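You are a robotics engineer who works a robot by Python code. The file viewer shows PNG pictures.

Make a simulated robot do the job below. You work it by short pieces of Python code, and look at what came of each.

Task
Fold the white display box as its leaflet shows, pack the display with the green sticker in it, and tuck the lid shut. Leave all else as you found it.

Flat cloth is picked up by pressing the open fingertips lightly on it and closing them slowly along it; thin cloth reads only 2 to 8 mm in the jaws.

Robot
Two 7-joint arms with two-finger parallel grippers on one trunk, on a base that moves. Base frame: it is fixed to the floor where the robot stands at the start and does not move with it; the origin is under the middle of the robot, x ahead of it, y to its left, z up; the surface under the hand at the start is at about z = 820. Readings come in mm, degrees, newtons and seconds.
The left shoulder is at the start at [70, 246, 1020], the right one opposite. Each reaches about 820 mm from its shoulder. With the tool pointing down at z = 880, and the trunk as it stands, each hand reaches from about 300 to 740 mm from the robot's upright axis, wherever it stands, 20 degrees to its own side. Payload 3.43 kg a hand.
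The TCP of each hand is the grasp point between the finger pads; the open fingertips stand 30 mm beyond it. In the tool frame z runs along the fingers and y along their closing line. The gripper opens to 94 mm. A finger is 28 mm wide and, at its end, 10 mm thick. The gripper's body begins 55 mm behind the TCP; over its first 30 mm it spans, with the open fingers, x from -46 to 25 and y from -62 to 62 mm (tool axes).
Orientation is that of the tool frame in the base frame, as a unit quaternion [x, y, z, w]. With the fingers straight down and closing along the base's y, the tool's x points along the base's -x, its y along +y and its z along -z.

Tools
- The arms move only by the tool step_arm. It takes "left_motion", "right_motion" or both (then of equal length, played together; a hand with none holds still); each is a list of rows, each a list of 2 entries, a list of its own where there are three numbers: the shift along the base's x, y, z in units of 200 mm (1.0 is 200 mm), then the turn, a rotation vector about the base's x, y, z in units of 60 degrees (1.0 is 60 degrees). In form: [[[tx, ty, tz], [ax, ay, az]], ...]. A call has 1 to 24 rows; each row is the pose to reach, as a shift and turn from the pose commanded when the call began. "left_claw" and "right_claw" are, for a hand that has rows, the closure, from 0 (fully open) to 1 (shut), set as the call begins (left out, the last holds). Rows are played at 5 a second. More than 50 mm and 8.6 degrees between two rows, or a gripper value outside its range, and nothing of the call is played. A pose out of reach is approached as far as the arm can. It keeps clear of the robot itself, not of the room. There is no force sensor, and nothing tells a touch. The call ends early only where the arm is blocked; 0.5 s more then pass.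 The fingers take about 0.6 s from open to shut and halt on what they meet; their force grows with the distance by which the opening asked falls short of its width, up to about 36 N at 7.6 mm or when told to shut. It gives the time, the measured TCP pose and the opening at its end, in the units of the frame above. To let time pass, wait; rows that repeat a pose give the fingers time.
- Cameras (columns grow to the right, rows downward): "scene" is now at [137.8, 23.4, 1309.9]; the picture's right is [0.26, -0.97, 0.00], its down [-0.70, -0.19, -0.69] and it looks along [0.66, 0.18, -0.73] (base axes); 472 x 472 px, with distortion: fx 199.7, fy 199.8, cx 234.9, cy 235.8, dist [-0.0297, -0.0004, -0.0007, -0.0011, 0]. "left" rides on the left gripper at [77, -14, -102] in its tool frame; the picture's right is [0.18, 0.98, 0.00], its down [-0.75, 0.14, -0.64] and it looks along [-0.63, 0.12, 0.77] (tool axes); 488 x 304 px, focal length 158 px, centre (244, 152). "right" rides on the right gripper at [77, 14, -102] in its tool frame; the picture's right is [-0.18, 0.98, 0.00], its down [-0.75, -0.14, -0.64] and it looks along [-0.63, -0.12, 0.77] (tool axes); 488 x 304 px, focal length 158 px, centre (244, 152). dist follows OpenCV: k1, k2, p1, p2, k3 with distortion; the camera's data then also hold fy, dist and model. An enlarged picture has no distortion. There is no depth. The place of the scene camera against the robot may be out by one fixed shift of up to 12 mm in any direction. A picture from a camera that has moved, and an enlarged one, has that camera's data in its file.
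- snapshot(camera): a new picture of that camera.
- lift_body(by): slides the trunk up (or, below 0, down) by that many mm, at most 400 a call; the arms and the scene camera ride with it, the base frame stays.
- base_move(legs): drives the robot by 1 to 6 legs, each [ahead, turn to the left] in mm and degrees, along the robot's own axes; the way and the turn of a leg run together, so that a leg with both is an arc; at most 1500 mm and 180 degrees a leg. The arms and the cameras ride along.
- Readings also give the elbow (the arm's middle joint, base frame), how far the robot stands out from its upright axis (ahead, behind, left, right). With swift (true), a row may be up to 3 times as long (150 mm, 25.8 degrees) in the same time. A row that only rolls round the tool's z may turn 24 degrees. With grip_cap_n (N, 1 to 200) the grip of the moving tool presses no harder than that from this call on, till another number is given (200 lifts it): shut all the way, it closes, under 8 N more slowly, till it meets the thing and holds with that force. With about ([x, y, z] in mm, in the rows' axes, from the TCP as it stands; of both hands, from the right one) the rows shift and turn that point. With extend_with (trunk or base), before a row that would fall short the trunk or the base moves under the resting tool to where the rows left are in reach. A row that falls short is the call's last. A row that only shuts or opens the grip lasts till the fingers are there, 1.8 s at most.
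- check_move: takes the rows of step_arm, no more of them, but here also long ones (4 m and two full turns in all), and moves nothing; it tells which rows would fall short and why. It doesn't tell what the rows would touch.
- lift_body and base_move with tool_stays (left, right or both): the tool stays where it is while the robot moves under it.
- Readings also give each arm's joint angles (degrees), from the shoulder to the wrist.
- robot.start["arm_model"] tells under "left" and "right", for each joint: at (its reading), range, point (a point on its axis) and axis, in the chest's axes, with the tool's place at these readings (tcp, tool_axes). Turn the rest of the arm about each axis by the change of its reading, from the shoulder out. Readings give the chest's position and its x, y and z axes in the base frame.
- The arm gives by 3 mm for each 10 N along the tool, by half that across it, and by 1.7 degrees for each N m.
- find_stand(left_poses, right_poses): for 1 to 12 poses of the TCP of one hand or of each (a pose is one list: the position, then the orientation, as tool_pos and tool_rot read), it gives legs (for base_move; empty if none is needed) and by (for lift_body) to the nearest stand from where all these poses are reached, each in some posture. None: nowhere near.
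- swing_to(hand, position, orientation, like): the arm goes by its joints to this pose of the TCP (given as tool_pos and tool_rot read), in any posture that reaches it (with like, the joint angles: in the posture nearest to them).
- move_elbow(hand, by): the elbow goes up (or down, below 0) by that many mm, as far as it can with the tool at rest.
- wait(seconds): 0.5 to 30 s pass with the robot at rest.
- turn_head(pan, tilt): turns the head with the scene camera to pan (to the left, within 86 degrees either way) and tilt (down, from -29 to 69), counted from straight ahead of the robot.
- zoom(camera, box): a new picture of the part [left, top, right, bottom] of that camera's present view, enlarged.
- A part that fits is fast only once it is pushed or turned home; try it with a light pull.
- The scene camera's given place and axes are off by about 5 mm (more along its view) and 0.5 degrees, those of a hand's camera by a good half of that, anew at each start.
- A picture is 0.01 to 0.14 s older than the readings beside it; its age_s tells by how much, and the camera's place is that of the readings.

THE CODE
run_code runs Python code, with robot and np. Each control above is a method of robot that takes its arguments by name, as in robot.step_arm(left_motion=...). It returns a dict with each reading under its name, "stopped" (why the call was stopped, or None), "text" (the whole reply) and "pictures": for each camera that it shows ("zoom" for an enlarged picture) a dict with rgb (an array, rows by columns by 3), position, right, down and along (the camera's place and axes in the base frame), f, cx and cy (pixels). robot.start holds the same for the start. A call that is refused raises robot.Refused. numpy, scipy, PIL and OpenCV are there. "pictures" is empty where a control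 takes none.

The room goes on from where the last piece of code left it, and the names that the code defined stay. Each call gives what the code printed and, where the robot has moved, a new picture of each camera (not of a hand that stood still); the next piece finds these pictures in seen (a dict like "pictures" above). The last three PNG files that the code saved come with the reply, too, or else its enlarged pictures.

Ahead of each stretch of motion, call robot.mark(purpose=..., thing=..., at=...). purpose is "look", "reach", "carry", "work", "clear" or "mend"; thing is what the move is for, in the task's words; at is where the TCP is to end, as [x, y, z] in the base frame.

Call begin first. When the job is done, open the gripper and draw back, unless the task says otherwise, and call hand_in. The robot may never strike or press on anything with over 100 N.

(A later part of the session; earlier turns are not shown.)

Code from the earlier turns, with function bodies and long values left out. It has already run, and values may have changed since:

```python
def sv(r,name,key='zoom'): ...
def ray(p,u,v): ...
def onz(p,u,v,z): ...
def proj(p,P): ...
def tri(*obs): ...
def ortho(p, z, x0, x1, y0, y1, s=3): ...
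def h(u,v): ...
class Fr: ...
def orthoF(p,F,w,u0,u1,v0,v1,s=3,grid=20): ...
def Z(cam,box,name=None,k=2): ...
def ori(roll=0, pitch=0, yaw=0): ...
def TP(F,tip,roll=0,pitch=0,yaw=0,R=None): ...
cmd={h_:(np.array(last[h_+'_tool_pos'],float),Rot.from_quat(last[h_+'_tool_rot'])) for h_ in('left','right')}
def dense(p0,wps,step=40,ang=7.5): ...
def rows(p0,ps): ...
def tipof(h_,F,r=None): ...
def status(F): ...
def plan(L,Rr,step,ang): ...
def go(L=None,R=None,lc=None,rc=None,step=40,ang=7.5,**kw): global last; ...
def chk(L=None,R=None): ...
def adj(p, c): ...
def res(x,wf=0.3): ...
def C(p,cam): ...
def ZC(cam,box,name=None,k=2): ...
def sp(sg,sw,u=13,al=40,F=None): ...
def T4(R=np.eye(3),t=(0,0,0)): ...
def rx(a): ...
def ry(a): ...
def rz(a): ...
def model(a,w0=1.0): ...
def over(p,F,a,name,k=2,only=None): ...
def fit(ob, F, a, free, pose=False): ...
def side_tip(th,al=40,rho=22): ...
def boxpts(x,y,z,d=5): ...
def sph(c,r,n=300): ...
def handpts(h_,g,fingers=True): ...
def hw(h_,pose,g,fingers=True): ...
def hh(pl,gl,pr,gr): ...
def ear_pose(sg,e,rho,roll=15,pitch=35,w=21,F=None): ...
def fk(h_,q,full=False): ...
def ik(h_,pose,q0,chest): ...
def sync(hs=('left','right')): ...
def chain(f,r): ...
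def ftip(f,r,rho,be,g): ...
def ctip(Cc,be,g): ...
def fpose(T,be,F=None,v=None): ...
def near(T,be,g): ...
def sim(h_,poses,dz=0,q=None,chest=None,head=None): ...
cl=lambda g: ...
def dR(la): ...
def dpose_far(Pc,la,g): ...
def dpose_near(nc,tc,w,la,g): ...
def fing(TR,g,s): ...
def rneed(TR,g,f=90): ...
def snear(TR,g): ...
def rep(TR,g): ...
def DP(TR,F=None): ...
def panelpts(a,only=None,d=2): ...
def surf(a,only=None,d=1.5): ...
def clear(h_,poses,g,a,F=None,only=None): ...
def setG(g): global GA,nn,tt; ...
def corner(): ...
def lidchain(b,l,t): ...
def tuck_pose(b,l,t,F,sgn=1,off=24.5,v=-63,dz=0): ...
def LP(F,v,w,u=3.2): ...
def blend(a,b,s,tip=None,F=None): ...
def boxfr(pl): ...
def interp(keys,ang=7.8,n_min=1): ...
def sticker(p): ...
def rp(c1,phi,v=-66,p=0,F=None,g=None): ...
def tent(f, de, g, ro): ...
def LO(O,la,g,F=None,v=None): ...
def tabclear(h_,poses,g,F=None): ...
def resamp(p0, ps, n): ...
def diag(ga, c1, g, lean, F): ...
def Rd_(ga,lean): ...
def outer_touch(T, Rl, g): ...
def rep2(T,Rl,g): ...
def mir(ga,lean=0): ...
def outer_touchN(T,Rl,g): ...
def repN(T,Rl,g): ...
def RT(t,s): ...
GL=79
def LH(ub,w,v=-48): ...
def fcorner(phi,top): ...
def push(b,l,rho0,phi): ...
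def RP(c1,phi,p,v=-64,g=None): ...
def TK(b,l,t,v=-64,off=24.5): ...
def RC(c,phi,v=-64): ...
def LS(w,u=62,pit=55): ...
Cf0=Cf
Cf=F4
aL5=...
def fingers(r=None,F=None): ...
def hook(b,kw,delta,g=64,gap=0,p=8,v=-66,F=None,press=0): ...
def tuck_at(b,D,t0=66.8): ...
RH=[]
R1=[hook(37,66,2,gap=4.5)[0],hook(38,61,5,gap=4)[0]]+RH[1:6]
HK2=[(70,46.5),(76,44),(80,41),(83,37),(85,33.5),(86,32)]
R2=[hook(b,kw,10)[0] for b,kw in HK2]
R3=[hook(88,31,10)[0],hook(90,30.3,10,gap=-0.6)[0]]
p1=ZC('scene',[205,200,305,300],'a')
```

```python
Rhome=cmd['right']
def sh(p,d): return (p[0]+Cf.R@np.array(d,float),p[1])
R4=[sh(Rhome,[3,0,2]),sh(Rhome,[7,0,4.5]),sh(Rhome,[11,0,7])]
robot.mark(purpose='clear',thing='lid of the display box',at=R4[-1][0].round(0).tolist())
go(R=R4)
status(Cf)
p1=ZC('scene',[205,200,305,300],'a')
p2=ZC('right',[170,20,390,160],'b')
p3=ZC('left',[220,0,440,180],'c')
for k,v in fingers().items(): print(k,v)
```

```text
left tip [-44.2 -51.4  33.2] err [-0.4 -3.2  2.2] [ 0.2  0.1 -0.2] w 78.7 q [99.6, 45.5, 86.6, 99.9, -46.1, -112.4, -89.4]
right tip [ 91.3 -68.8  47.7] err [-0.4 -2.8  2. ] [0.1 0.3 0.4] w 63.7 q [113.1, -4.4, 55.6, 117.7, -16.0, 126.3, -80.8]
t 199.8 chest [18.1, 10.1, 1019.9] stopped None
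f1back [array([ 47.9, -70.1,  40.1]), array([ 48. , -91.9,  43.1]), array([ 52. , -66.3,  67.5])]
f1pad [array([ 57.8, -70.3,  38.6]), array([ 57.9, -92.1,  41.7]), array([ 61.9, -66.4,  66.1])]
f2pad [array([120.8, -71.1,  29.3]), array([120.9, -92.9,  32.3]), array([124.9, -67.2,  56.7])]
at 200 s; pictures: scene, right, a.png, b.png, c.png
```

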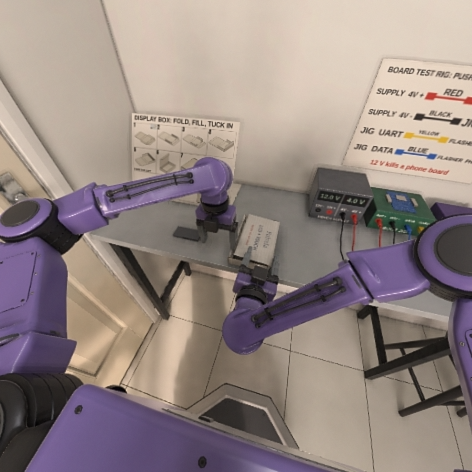

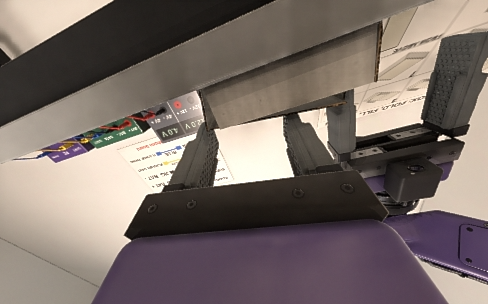

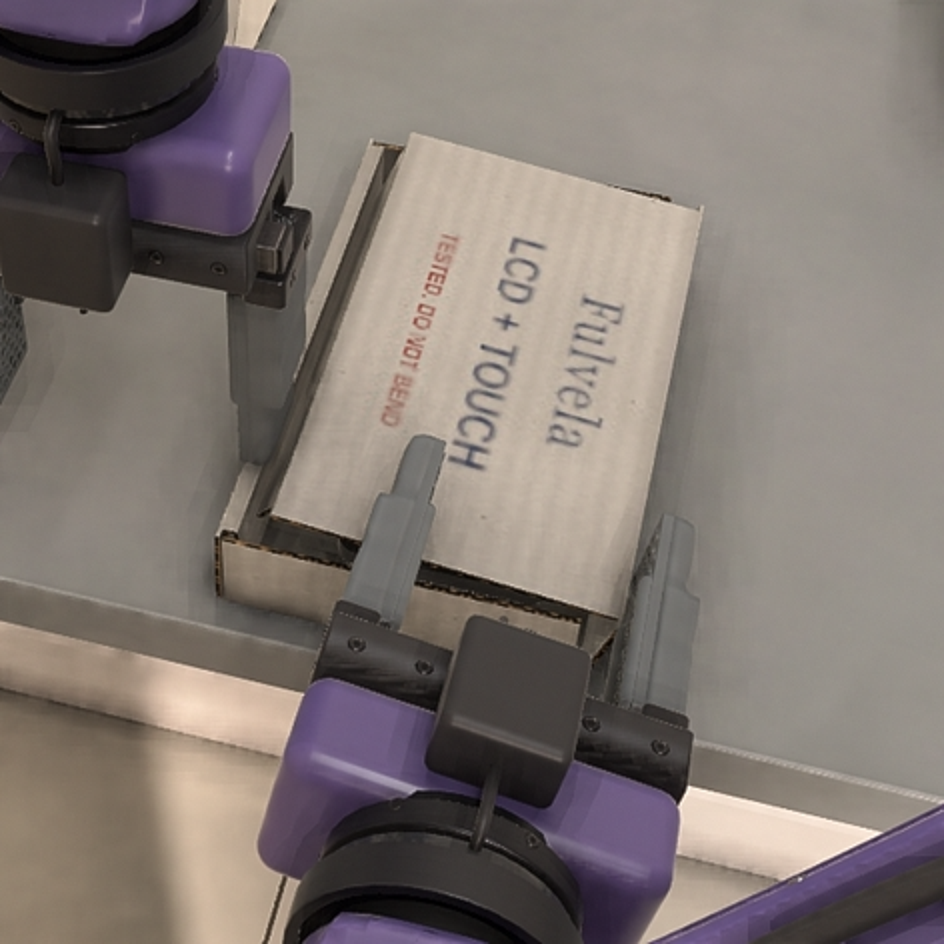

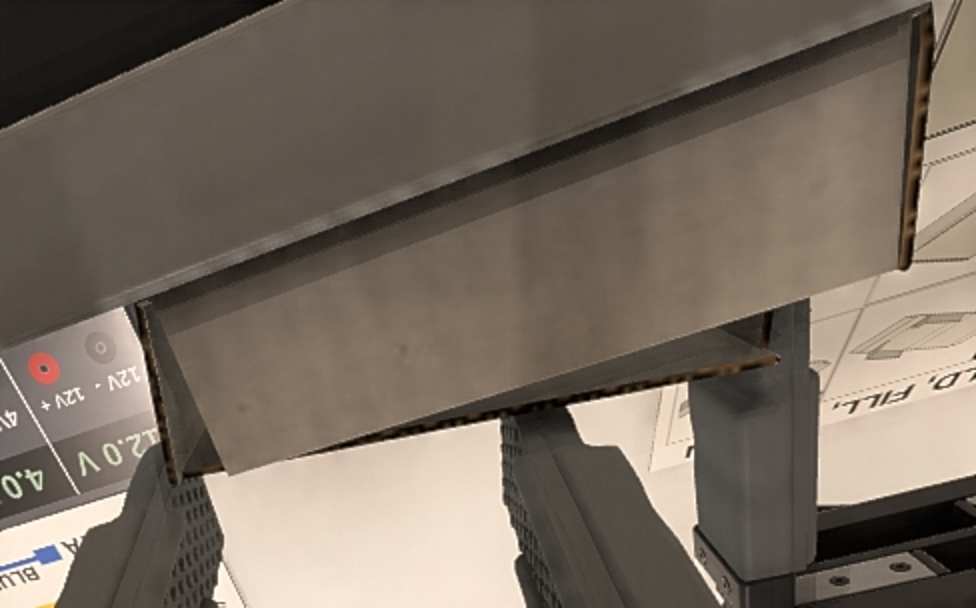

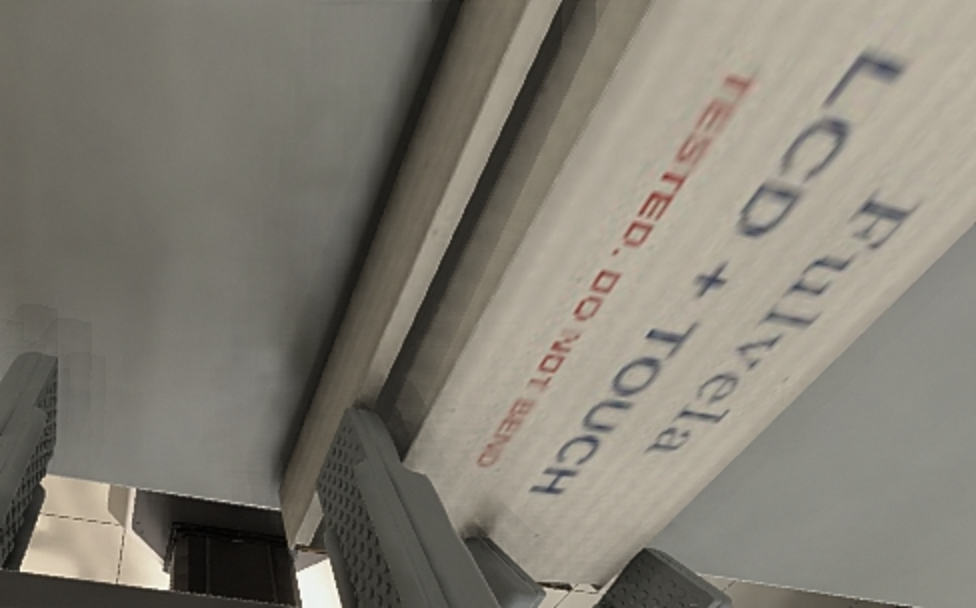

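```python
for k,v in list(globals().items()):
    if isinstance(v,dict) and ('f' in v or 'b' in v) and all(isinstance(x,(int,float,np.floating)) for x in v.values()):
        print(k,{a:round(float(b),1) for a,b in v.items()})
import os, glob
fs=sorted(glob.glob('*.png'),key=os.path.getmtime); print(os.getcwd(),len(fs)); print(fs)
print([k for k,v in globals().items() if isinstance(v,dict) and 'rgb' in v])
```

```text
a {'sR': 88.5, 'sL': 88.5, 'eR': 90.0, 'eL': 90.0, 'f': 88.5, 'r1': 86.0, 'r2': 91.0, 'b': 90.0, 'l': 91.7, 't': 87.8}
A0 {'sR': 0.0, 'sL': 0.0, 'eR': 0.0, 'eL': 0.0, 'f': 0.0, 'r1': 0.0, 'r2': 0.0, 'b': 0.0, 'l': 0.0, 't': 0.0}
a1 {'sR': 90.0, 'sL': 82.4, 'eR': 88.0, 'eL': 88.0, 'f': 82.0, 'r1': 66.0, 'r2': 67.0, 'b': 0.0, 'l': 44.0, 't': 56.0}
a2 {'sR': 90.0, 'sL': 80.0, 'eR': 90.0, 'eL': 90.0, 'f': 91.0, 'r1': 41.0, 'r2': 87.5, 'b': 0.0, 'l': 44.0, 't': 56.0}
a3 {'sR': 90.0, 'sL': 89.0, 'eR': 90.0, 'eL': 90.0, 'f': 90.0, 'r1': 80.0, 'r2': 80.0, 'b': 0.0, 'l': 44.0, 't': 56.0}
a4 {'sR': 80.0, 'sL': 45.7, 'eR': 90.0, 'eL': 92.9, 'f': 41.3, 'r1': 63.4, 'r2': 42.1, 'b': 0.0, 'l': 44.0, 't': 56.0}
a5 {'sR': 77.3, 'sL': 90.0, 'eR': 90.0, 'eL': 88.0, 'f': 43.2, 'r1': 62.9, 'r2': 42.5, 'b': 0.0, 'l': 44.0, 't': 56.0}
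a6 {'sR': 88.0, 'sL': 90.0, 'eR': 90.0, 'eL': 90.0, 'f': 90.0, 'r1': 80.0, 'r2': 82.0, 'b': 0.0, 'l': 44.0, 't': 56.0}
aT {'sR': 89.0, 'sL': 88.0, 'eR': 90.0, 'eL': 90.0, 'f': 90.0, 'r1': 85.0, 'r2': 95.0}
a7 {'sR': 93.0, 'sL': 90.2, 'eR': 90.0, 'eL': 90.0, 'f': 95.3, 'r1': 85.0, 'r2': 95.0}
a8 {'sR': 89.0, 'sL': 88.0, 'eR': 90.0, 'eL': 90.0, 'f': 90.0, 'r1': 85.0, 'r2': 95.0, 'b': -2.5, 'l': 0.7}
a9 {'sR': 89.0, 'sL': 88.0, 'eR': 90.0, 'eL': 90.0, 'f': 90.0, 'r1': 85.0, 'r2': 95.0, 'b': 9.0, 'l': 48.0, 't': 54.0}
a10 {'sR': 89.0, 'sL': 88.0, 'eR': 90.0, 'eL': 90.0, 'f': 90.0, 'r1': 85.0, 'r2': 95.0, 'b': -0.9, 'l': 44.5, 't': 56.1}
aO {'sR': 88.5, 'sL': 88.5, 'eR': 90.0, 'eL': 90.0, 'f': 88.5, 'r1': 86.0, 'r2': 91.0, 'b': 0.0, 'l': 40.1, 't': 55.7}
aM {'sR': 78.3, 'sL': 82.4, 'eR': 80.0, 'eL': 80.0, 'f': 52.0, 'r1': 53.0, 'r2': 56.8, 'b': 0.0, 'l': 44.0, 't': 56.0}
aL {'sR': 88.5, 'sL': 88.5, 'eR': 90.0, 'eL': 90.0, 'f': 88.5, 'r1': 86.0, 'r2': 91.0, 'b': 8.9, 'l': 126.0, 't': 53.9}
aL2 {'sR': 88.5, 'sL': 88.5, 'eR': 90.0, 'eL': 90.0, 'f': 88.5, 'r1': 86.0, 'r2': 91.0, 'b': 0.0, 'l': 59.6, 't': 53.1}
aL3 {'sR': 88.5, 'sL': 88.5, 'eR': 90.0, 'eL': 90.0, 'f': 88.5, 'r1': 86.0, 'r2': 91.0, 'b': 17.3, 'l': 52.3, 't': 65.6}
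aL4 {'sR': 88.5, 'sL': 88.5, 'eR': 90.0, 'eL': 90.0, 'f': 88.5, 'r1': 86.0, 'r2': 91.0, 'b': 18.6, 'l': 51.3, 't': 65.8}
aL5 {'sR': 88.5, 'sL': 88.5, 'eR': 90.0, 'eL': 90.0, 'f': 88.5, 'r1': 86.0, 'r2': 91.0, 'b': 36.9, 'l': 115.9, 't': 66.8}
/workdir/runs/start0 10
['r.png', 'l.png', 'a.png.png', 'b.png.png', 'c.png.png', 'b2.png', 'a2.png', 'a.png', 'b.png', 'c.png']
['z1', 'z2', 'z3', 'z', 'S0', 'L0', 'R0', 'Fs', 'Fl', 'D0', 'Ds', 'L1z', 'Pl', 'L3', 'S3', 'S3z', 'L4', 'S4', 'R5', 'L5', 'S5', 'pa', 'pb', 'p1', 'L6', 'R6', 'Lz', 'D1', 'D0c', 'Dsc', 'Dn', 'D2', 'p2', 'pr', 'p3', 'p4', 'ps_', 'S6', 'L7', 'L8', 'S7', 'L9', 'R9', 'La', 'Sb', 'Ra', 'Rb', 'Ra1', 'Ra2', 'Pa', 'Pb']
at 200 s; pictures: none, as the robot has not moved
```

```python
ROFF=np.array([-1.0,-2.6])
R5_=[hook(80,38,10)[0],hook(85,33,10)[0],hook(88,29.5,10)[0],hook(90,26.5,11,gap=-0.8)[0]]
robot.mark(purpose='work',thing='lid of the display box',at=R5_[-1][0].round(0).tolist())
go(R=R5_)
last=robot.wait(seconds=3)
status(Cf)
for k,v in fingers().items(): print(k,v)
p1=ZC('scene',[205,200,305,300],'a')
p3=ZC('left',[220,0,440,180],'c')
```

```text
left tip [-44.2 -51.4  33.2] err [-0.4 -3.2  2.2] [ 0.2  0.1 -0.3] w 78.6 q [99.6, 45.6, 86.6, 99.9, -46.1, -112.5, -89.4]
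right tip [ 81.1 -68.8  41.2] err [ 0.6 -2.8  4.2] [ 0.1  0.2 -0.2] w 64.3 q [112.1, -7.2, 55.2, 114.9, -15.1, 126.6, -81.4]
t 204.0 chest [17.9, 9.8, 1019.9] stopped None
f1back [array([ 37.5, -69.9,  32.8]), array([ 37.4, -91.6,  35.8]), array([ 41.1, -66.1,  60.3])]
f1pad [array([ 47.4, -70.1,  31.5]), array([ 47.3, -91.8,  34.5]), array([ 51. , -66.3,  59. ])]
f2pad [array([111.2, -71.3,  23.4]), array([111.1, -93.1,  26.4]), array([114.7, -67.6,  50.9])]
at 204 s; pictures: scene, right, a.png, c.png
```

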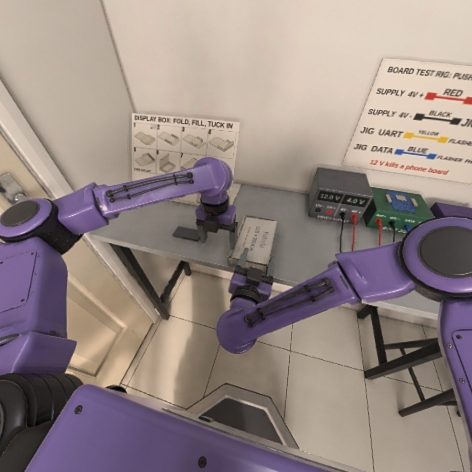

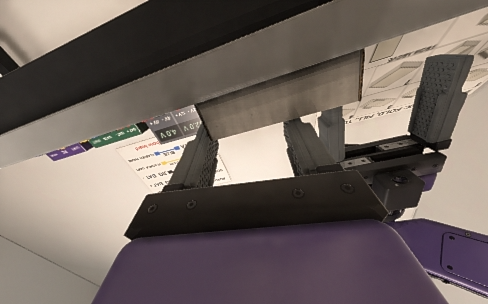

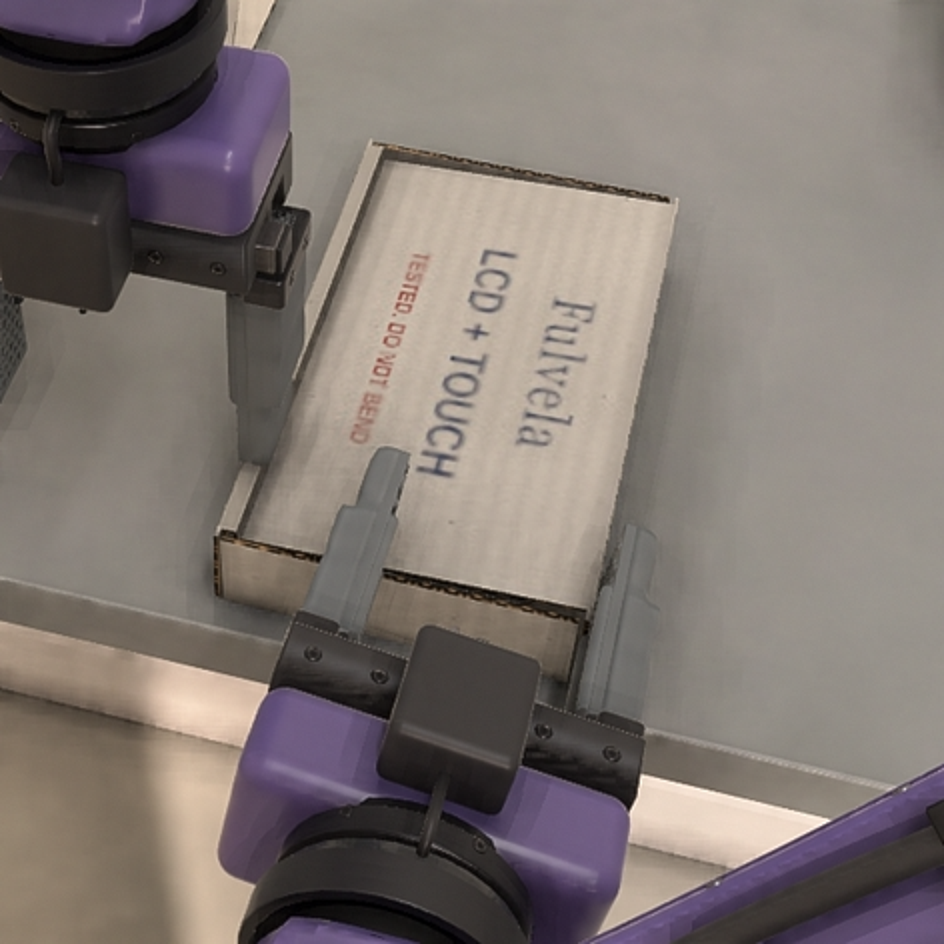

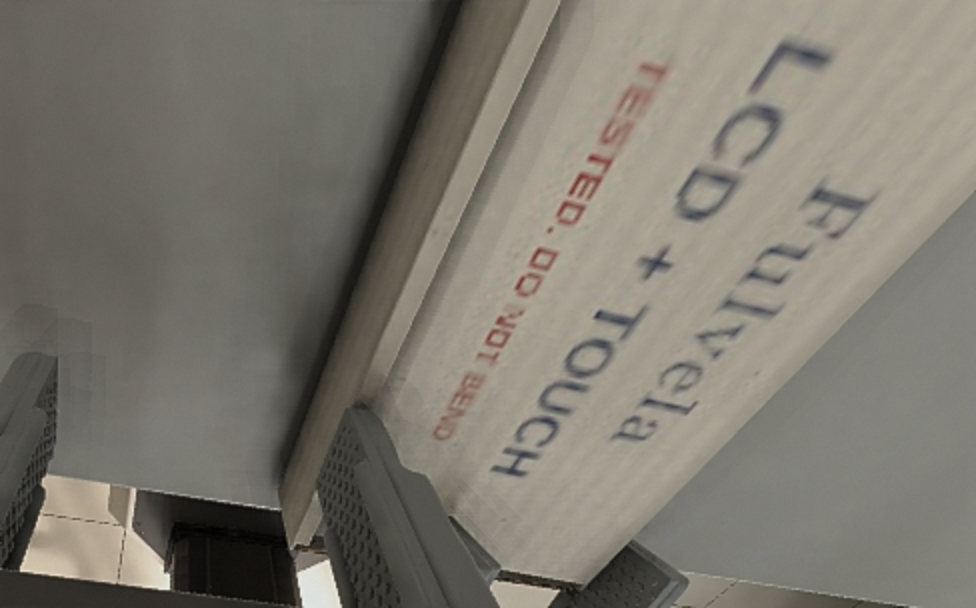

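```python
R6_=[hook(90,31,11,gap=-0.3)[0],hook(90,36,11,gap=0)[0],hook(90,41,11,gap=0)[0]]
robot.mark(purpose='clear',thing='lid of the display box',at=R6_[-1][0].round(0).tolist())
go(R=R6_)
status(Cf)
for k,v in fingers().items(): print(k,v)
p1=ZC('scene',[205,200,305,300],'a')
p2=ZC('right',[170,20,390,160],'b')
p3=ZC('left',[220,0,440,180],'c')
```

```text
left tip [-44.1 -51.4  33.2] err [-0.4 -3.1  2.2] [ 0.1  0.1 -0.3] w 78.6 q [99.9, 45.5, 86.7, 99.8, -45.5, -112.9, -89.3]
right tip [ 84.  -68.2  42.2] err [ 0.1 -2.2  1.4] [-0.1 -0.1  0. ] w 64.2 q [111.0, -4.7, 56.8, 116.0, -17.8, 127.8, -77.0]
t 205.0 chest [18.1, 10.1, 1019.1] stopped None
f1back [array([ 39.7, -68.6,  39.5]), array([ 39.7, -90.3,  42.6]), array([ 46.9, -64.7,  66.3])]
f1pad [array([ 49.4, -68.9,  37. ]), array([ 49.4, -90.7,  40.1]), array([ 56.6, -65.1,  63.7])]
f2pad [array([111.4, -71.3,  20.6]), array([111.4, -93. ,  23.7]), array([118.6, -67.4,  47.4])]
at 205 s; pictures: scene, right, a.png, b.png, c.png
```

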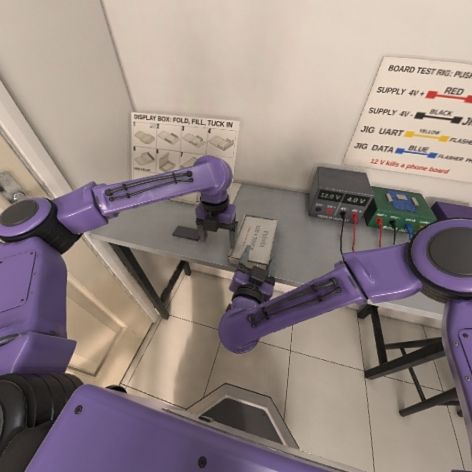

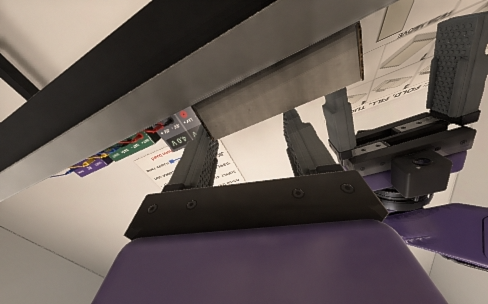

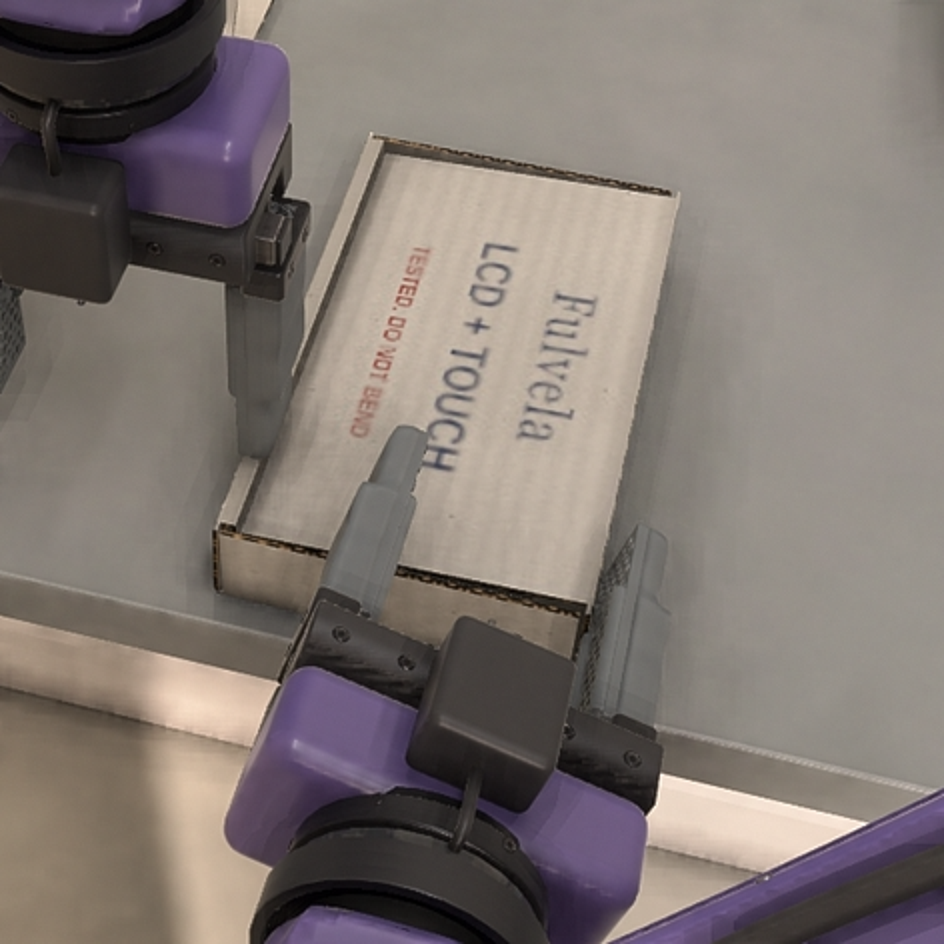

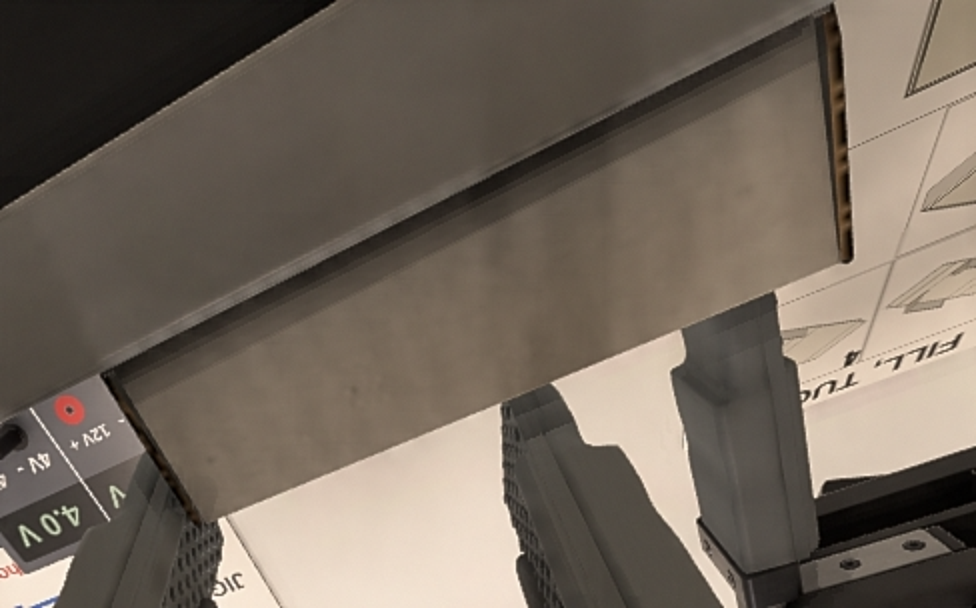

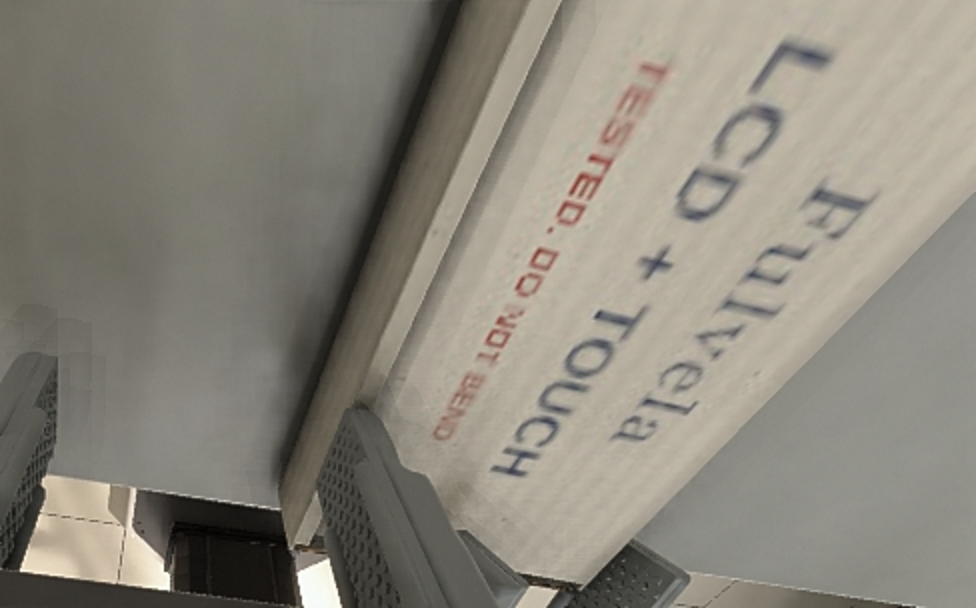

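```python
P0=cmd['right']
R7_=[sh(P0,[d,0,0.3*d]) for d in (1.5,3,4.5,6,7.5)]
robot.mark(purpose='clear',thing='back wall of the display box',at=R7_[-1][0].round(0).tolist())
go(R=R7_)
status(Cf)
for k,v in fingers().items(): print(k,v)
p1=ZC('scene',[205,200,305,300],'a')
p2=ZC('right',[170,20,390,160],'b')
p3=ZC('left',[220,0,440,180],'c')
```

```text
left tip [-44.2 -51.4  33.1] err [-0.5 -3.2  2.1] [ 0.1 -0.  -0.3] w 78.7 q [99.9, 45.5, 86.7, 99.8, -45.5, -112.8, -89.3]
right tip [ 91.3 -69.4  44.7] err [ 0.1 -3.4  1.6] [-0.1  0.1  0.5] w 63.8 q [111.7, -3.6, 56.5, 117.7, -18.0, 127.8, -76.5]
t 206.4 chest [18.0, 10.5, 1019.1] stopped None
f1back [array([ 47.2, -70.1,  42.1]), array([ 47.4, -91.9,  45.2]), array([ 54.4, -66.3,  68.9])]
f1pad [array([ 56.8, -70.4,  39.5]), array([ 57. , -92.2,  42.6]), array([ 64.1, -66.5,  66.3])]
f2pad [array([118.4, -72.2,  23. ]), array([118.6, -94. ,  26.1]), array([125.7, -68.3,  49.8])]
at 206 s; pictures: scene, right, a.png, b.png, c.png
```

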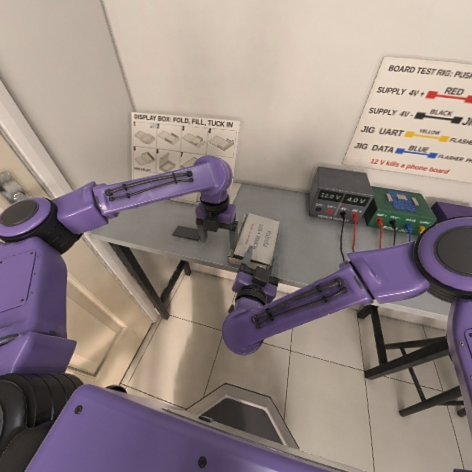

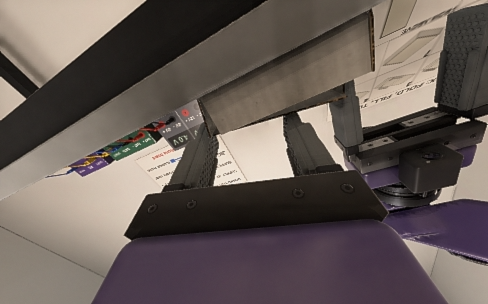

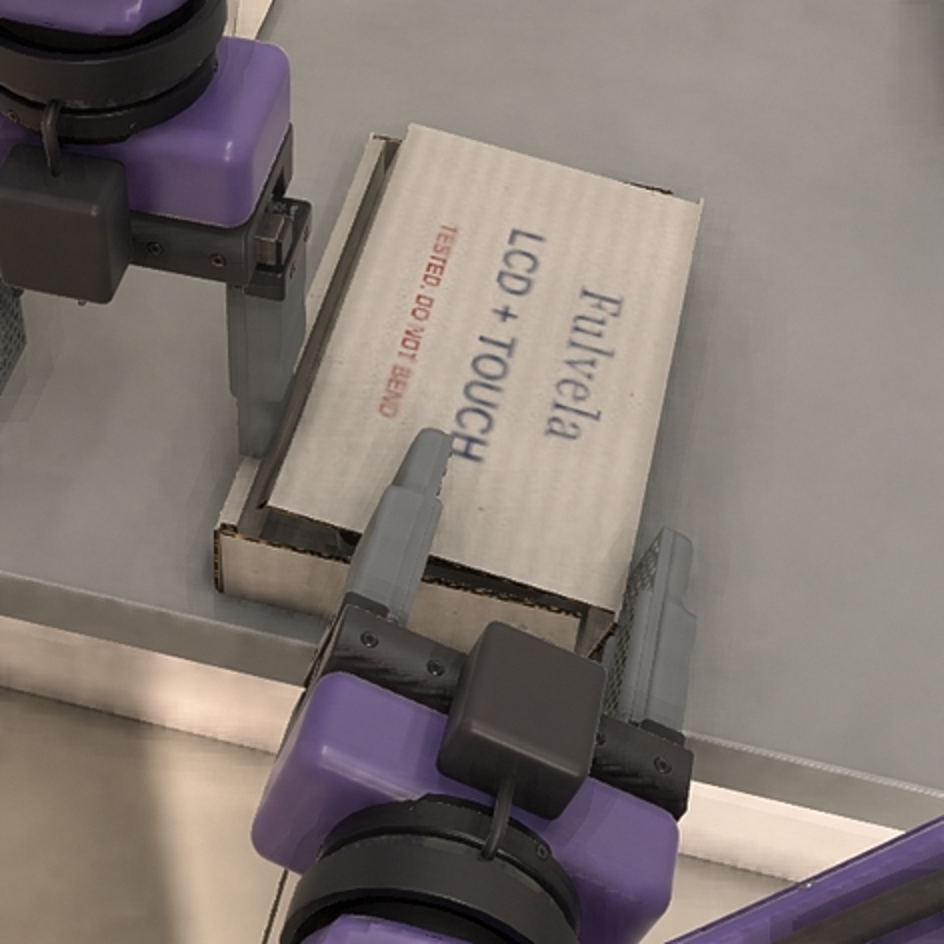

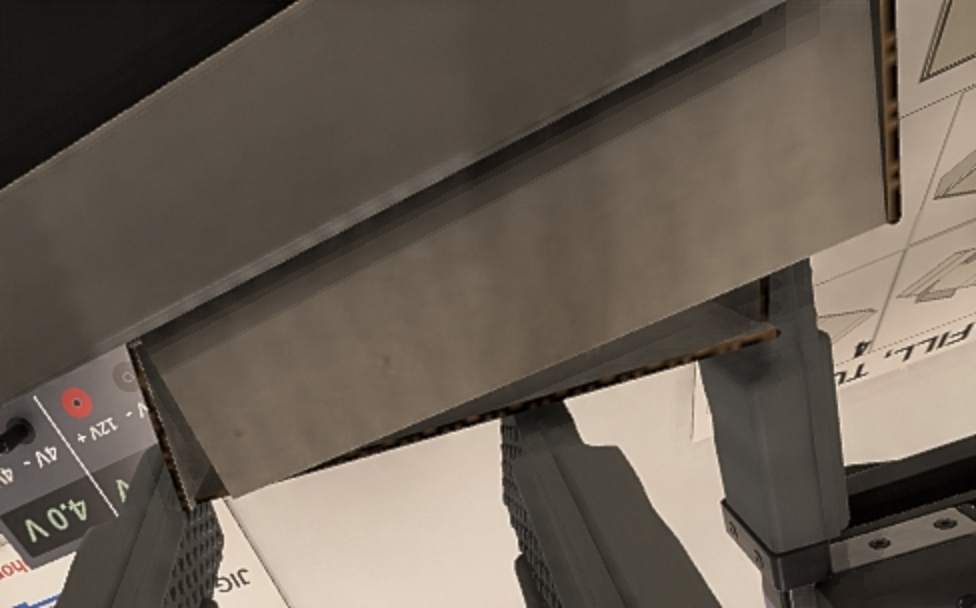

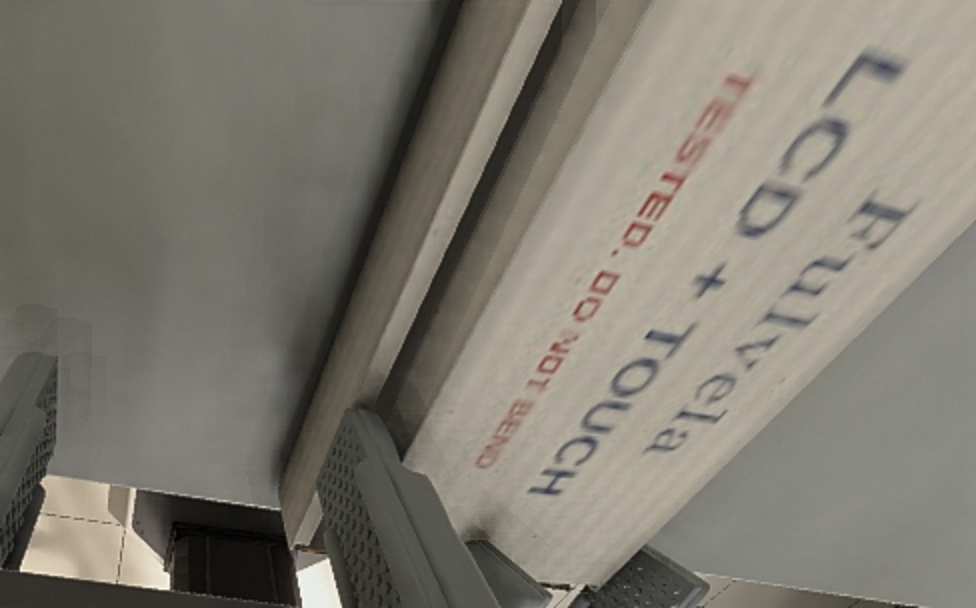

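```python
for k in ['La','Sb','Ra','Rb','Ra1','Ra2','Pa','Pb','R9','L9','pr','p4','ps_','S7']:
    v=globals()[k]; print(k,v['rgb'].shape,Cf0.l(np.array(v['position'])).round(0),np.round(Cf0.R.T@np.array(v['along']),2),np.round(Cf0.R.T@np.array(v['right']),2))
for k,v in list(globals().items()):
    if isinstance(v,list) and v and len(v)<30 and isinstance(v[0],(tuple,list,np.ndarray)) and all(np.isscalar(x) for x in v[0]): print(k,[tuple(np.round(x,1).tolist()) for x in v if all(np.isscalar(y) and not isinstance(y,str) for y in x)])
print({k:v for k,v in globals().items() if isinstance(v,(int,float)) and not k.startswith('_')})
aL6,_=fit([(p1,'lid',2,(411,124)),(p1,'back',2,(704,198)),(p1,'lid',1,(270,506)),(p1,'lid',0,(614,610))],Cf,{**aL5,'b':74,'l':100,'t':75},['b','l'])
```

```text
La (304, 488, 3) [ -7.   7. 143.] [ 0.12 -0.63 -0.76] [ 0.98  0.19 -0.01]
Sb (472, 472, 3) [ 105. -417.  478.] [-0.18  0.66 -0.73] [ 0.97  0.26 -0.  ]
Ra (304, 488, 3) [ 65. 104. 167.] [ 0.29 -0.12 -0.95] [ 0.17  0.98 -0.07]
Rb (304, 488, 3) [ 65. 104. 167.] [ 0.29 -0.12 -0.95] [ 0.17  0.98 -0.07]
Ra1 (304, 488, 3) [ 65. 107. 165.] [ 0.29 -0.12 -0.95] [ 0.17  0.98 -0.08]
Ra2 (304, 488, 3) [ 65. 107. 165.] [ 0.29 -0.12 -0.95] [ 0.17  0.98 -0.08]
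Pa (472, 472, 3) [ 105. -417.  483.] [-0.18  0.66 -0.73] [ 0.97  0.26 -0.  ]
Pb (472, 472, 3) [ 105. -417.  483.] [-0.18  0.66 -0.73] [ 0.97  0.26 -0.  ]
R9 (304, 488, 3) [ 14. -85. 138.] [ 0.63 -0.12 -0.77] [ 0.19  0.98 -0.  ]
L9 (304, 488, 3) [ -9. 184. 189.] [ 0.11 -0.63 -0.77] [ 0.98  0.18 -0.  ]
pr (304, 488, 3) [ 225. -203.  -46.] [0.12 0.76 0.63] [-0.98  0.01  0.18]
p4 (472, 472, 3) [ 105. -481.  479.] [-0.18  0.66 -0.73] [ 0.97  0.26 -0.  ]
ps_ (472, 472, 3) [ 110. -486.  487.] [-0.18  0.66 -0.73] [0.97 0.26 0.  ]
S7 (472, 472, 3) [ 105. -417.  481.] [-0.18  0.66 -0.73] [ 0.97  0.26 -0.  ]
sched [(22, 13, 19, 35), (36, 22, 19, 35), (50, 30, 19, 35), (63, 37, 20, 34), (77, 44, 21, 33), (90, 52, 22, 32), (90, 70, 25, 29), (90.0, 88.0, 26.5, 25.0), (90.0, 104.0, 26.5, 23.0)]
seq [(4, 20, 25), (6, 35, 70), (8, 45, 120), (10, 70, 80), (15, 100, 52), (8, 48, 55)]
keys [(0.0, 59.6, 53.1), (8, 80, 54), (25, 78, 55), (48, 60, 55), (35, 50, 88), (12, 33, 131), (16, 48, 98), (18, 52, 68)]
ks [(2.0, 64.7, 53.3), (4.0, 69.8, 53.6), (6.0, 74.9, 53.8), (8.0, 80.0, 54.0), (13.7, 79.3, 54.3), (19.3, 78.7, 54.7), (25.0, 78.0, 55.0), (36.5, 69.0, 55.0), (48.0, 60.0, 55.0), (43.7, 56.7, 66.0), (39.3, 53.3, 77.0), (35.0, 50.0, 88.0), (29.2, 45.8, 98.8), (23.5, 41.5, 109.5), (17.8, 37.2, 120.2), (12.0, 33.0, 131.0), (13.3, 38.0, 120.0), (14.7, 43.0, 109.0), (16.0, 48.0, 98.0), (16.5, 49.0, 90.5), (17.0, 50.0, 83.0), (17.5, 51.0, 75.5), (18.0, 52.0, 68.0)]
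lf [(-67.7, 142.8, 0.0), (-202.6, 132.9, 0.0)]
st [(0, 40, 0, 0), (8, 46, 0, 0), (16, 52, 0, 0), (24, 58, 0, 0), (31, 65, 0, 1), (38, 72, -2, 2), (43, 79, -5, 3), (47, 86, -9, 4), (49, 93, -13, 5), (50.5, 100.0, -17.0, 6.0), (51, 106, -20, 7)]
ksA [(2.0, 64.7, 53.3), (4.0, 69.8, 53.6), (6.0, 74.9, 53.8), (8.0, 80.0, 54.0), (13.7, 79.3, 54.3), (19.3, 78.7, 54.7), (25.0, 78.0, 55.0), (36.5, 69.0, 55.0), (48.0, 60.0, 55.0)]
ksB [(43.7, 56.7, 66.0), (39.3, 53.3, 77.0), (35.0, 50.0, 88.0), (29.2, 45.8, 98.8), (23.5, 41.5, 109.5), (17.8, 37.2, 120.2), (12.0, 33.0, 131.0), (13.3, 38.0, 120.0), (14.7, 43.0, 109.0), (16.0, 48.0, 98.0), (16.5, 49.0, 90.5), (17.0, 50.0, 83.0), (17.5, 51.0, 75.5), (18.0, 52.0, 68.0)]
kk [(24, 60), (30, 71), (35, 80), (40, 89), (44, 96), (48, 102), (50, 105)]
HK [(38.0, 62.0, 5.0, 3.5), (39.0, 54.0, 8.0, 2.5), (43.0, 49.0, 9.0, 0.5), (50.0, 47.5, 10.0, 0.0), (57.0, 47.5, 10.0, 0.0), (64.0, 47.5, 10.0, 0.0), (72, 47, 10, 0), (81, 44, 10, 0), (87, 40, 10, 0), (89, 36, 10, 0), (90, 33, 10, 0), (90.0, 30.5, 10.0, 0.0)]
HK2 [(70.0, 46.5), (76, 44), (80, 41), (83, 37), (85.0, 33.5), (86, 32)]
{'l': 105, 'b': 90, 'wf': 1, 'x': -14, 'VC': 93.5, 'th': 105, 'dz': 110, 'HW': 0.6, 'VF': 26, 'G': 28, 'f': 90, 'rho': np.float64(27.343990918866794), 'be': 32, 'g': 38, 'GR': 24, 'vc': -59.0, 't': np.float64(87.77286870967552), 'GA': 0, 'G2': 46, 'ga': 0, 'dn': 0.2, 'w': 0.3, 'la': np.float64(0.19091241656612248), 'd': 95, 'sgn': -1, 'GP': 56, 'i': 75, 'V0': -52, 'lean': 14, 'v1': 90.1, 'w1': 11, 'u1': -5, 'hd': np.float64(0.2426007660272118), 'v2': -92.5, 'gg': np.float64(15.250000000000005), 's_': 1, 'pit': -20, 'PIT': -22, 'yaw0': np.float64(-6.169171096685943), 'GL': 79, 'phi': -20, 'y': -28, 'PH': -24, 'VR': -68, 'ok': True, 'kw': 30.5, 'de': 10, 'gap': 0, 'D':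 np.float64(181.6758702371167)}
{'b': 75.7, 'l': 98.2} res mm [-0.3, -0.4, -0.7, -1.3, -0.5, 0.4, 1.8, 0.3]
at 206 s; pictures: none, as the robot has not moved
```

```python
ROFF=np.array([-0.5,-2.0])
RO=[hook(66,48,10,gap=1.5)[0],hook(57,56,6,gap=4)[0]]
for b,l,ph in [(52,100,-22),(48,90,-18),(44,78,-12),(41,66,-5),(37,54,2),(33,45,8)]:
    RO.append(RP(push(b,l,88 if b+l>=90+ph else 88,ph),ph,8,v=-67,g=64))
for p in RO: print(Cf.l(p[0]).round(0),tabclear('right',[p],64),hh(cmd['left'],GL,p,64))
ps=dense(cmd['right'],RO,40,8.3); print(len(ps))
r=robot.check_move(right_motion=rows(cmd['right'],ps)); print(r['text'])
if 'every row is in reach' in r['text']:
    robot.mark(purpose='mend',thing='lid of the display box',at=RO[-1][0].round(0).tolist())
    go(R=RO,ang=8.3)
    status(Cf)
    p1=ZC('scene',[205,180,335,310],'a')
    over(p1,Cf,{**aL5,'b':38,'l':58,'t':66},'a2')
    p2=ZC('right',[100,0,440,300],'b')
```

```text
[ 98. -96.  46.] [15.0] 45.0
[107. -96.  48.] [16.0] 53.0
[121. -97.  55.] [23.0] 66.0
[131. -97.  69.] [39.0] 76.0
[146. -97.  83.] [56.0] 91.0
[161. -97.  93.] [71.0] 105.0
[178. -97.  99.] [79.0] 120.0
[200. -97.  99.] [76.0] 141.0
8
every row is in reach
left tip [-44.2 -51.4  33.1] err [-0.5 -3.2  2.1] [ 0.1 -0.  -0.3] w 78.7 q [99.8, 45.5, 86.7, 99.8, -45.7, -112.7, -89.3]
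right tip [200.1 -70.5  96.6] err [-0.4 -3.5  1.7] [-0.4  0.3 -0. ] w 63.8 q [128.5, 15.4, 49.4, 138.5, -13.0, 117.8, -90.5]
t 208.5 chest [18.4, 10.1, 1019.0] stopped None
at 209 s; pictures: scene, right, a.png, a2.png, b.png
```

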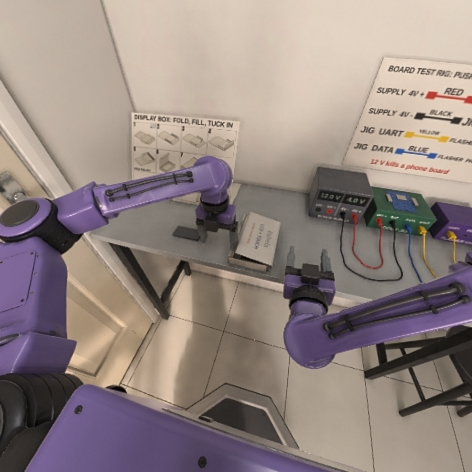

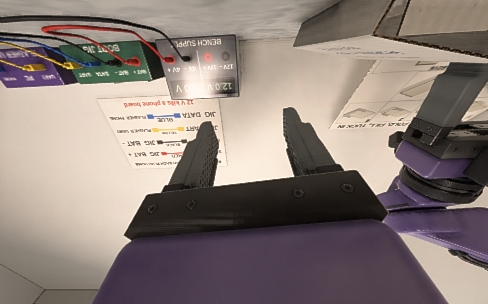

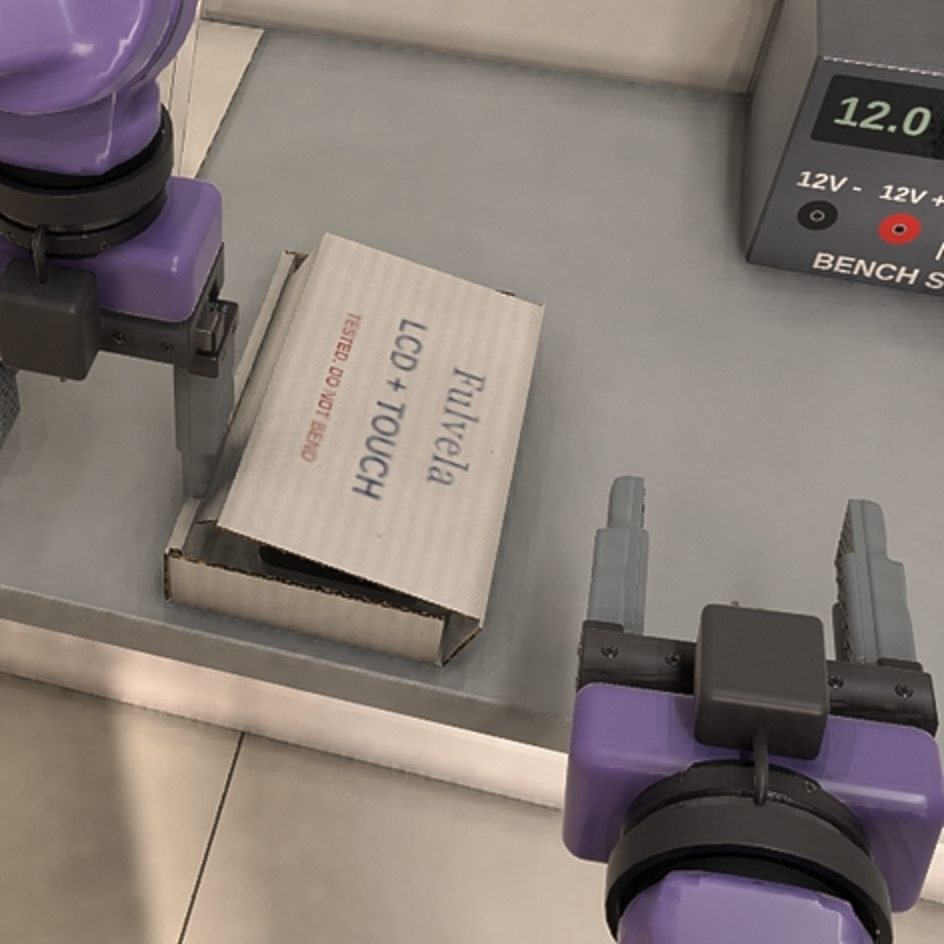

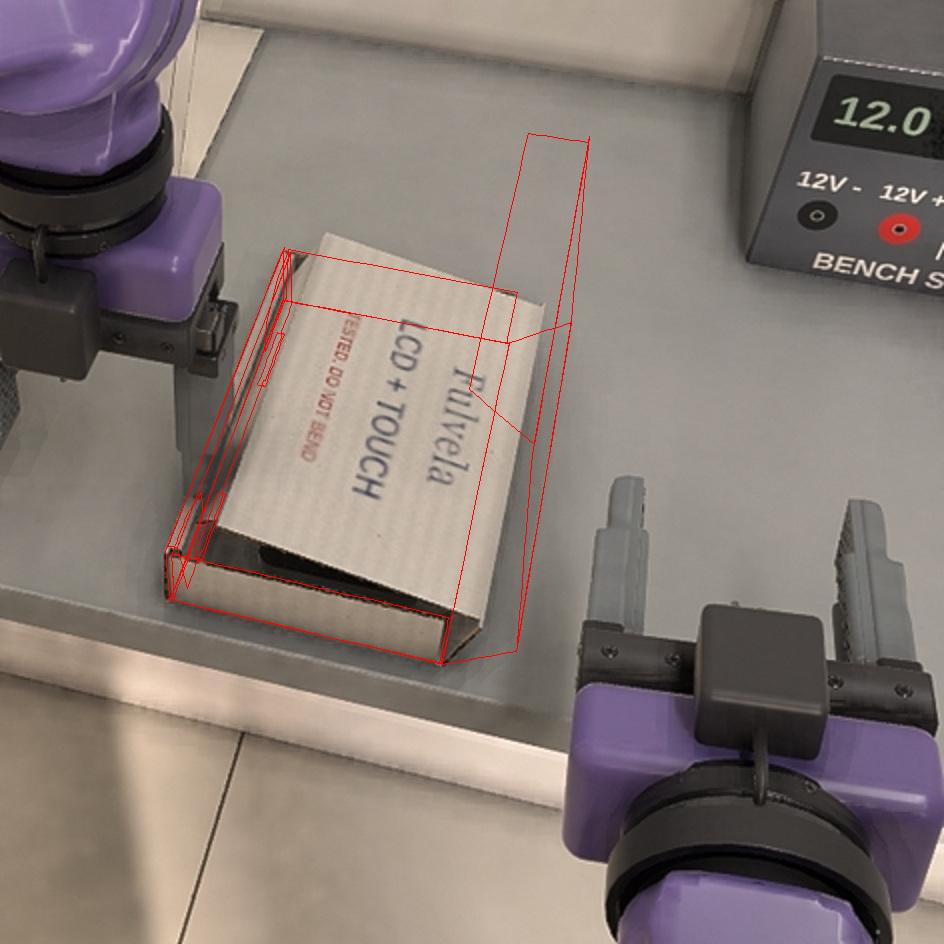

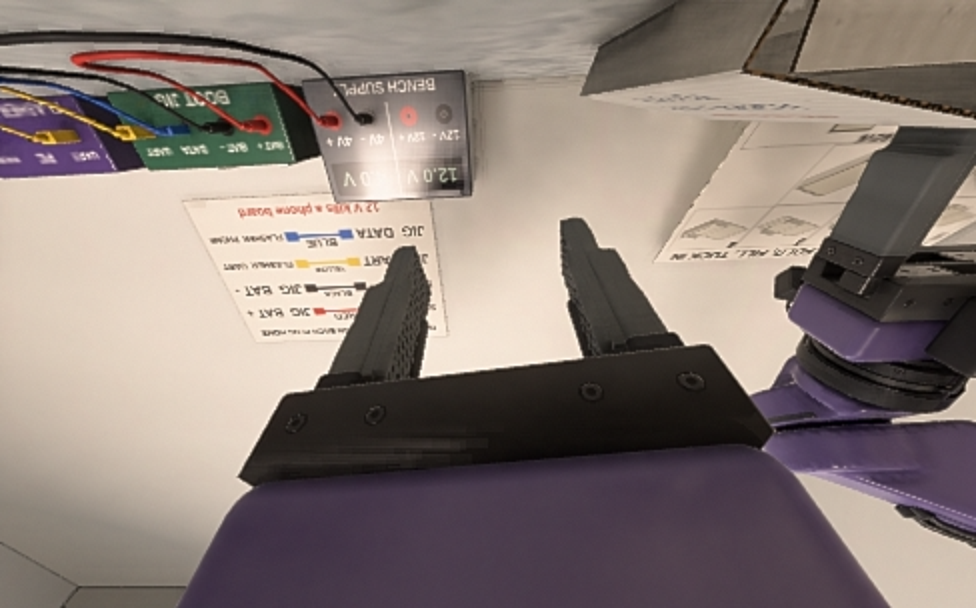

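```python
aL7,_=fit([(p1,'lid',2,(327,233)),(p1,'back',2,(545,302)),(p1,'lid',1,(216,527)),(p1,'lid',0,(481,619)),(p1,'tuck',1,(197,521))],Cf,{**aL5,'b':70,'l':100,'t':70},['b','l','t'])
H,Kc,dl,dt=lidchain(aL7['b'],aL7['l'],aL7['t']); print('H',H.round(1),'Kc',Kc.round(1),'tip',(Kc+25.5*dt).round(1))
pa=ZC('scene',[220,238,250,268],'a')
pb=ZC('left',[250,0,400,160],'b')
pc=ZC('right',[290,0,440,80],'c')
```

```text
{'b': 69.0, 'l': 100.2, 't': 68.1} res mm [-0.9, -0.7, -0.1, -1.0, 0.8, -0.0, 1.1, 0.2, -0.4, 0.7]
H [123.3  31.4] Kc [19.2 51.3] tip [ 5.4 29.8]
at 209 s; pictures: a.png, b.png, c.png
```

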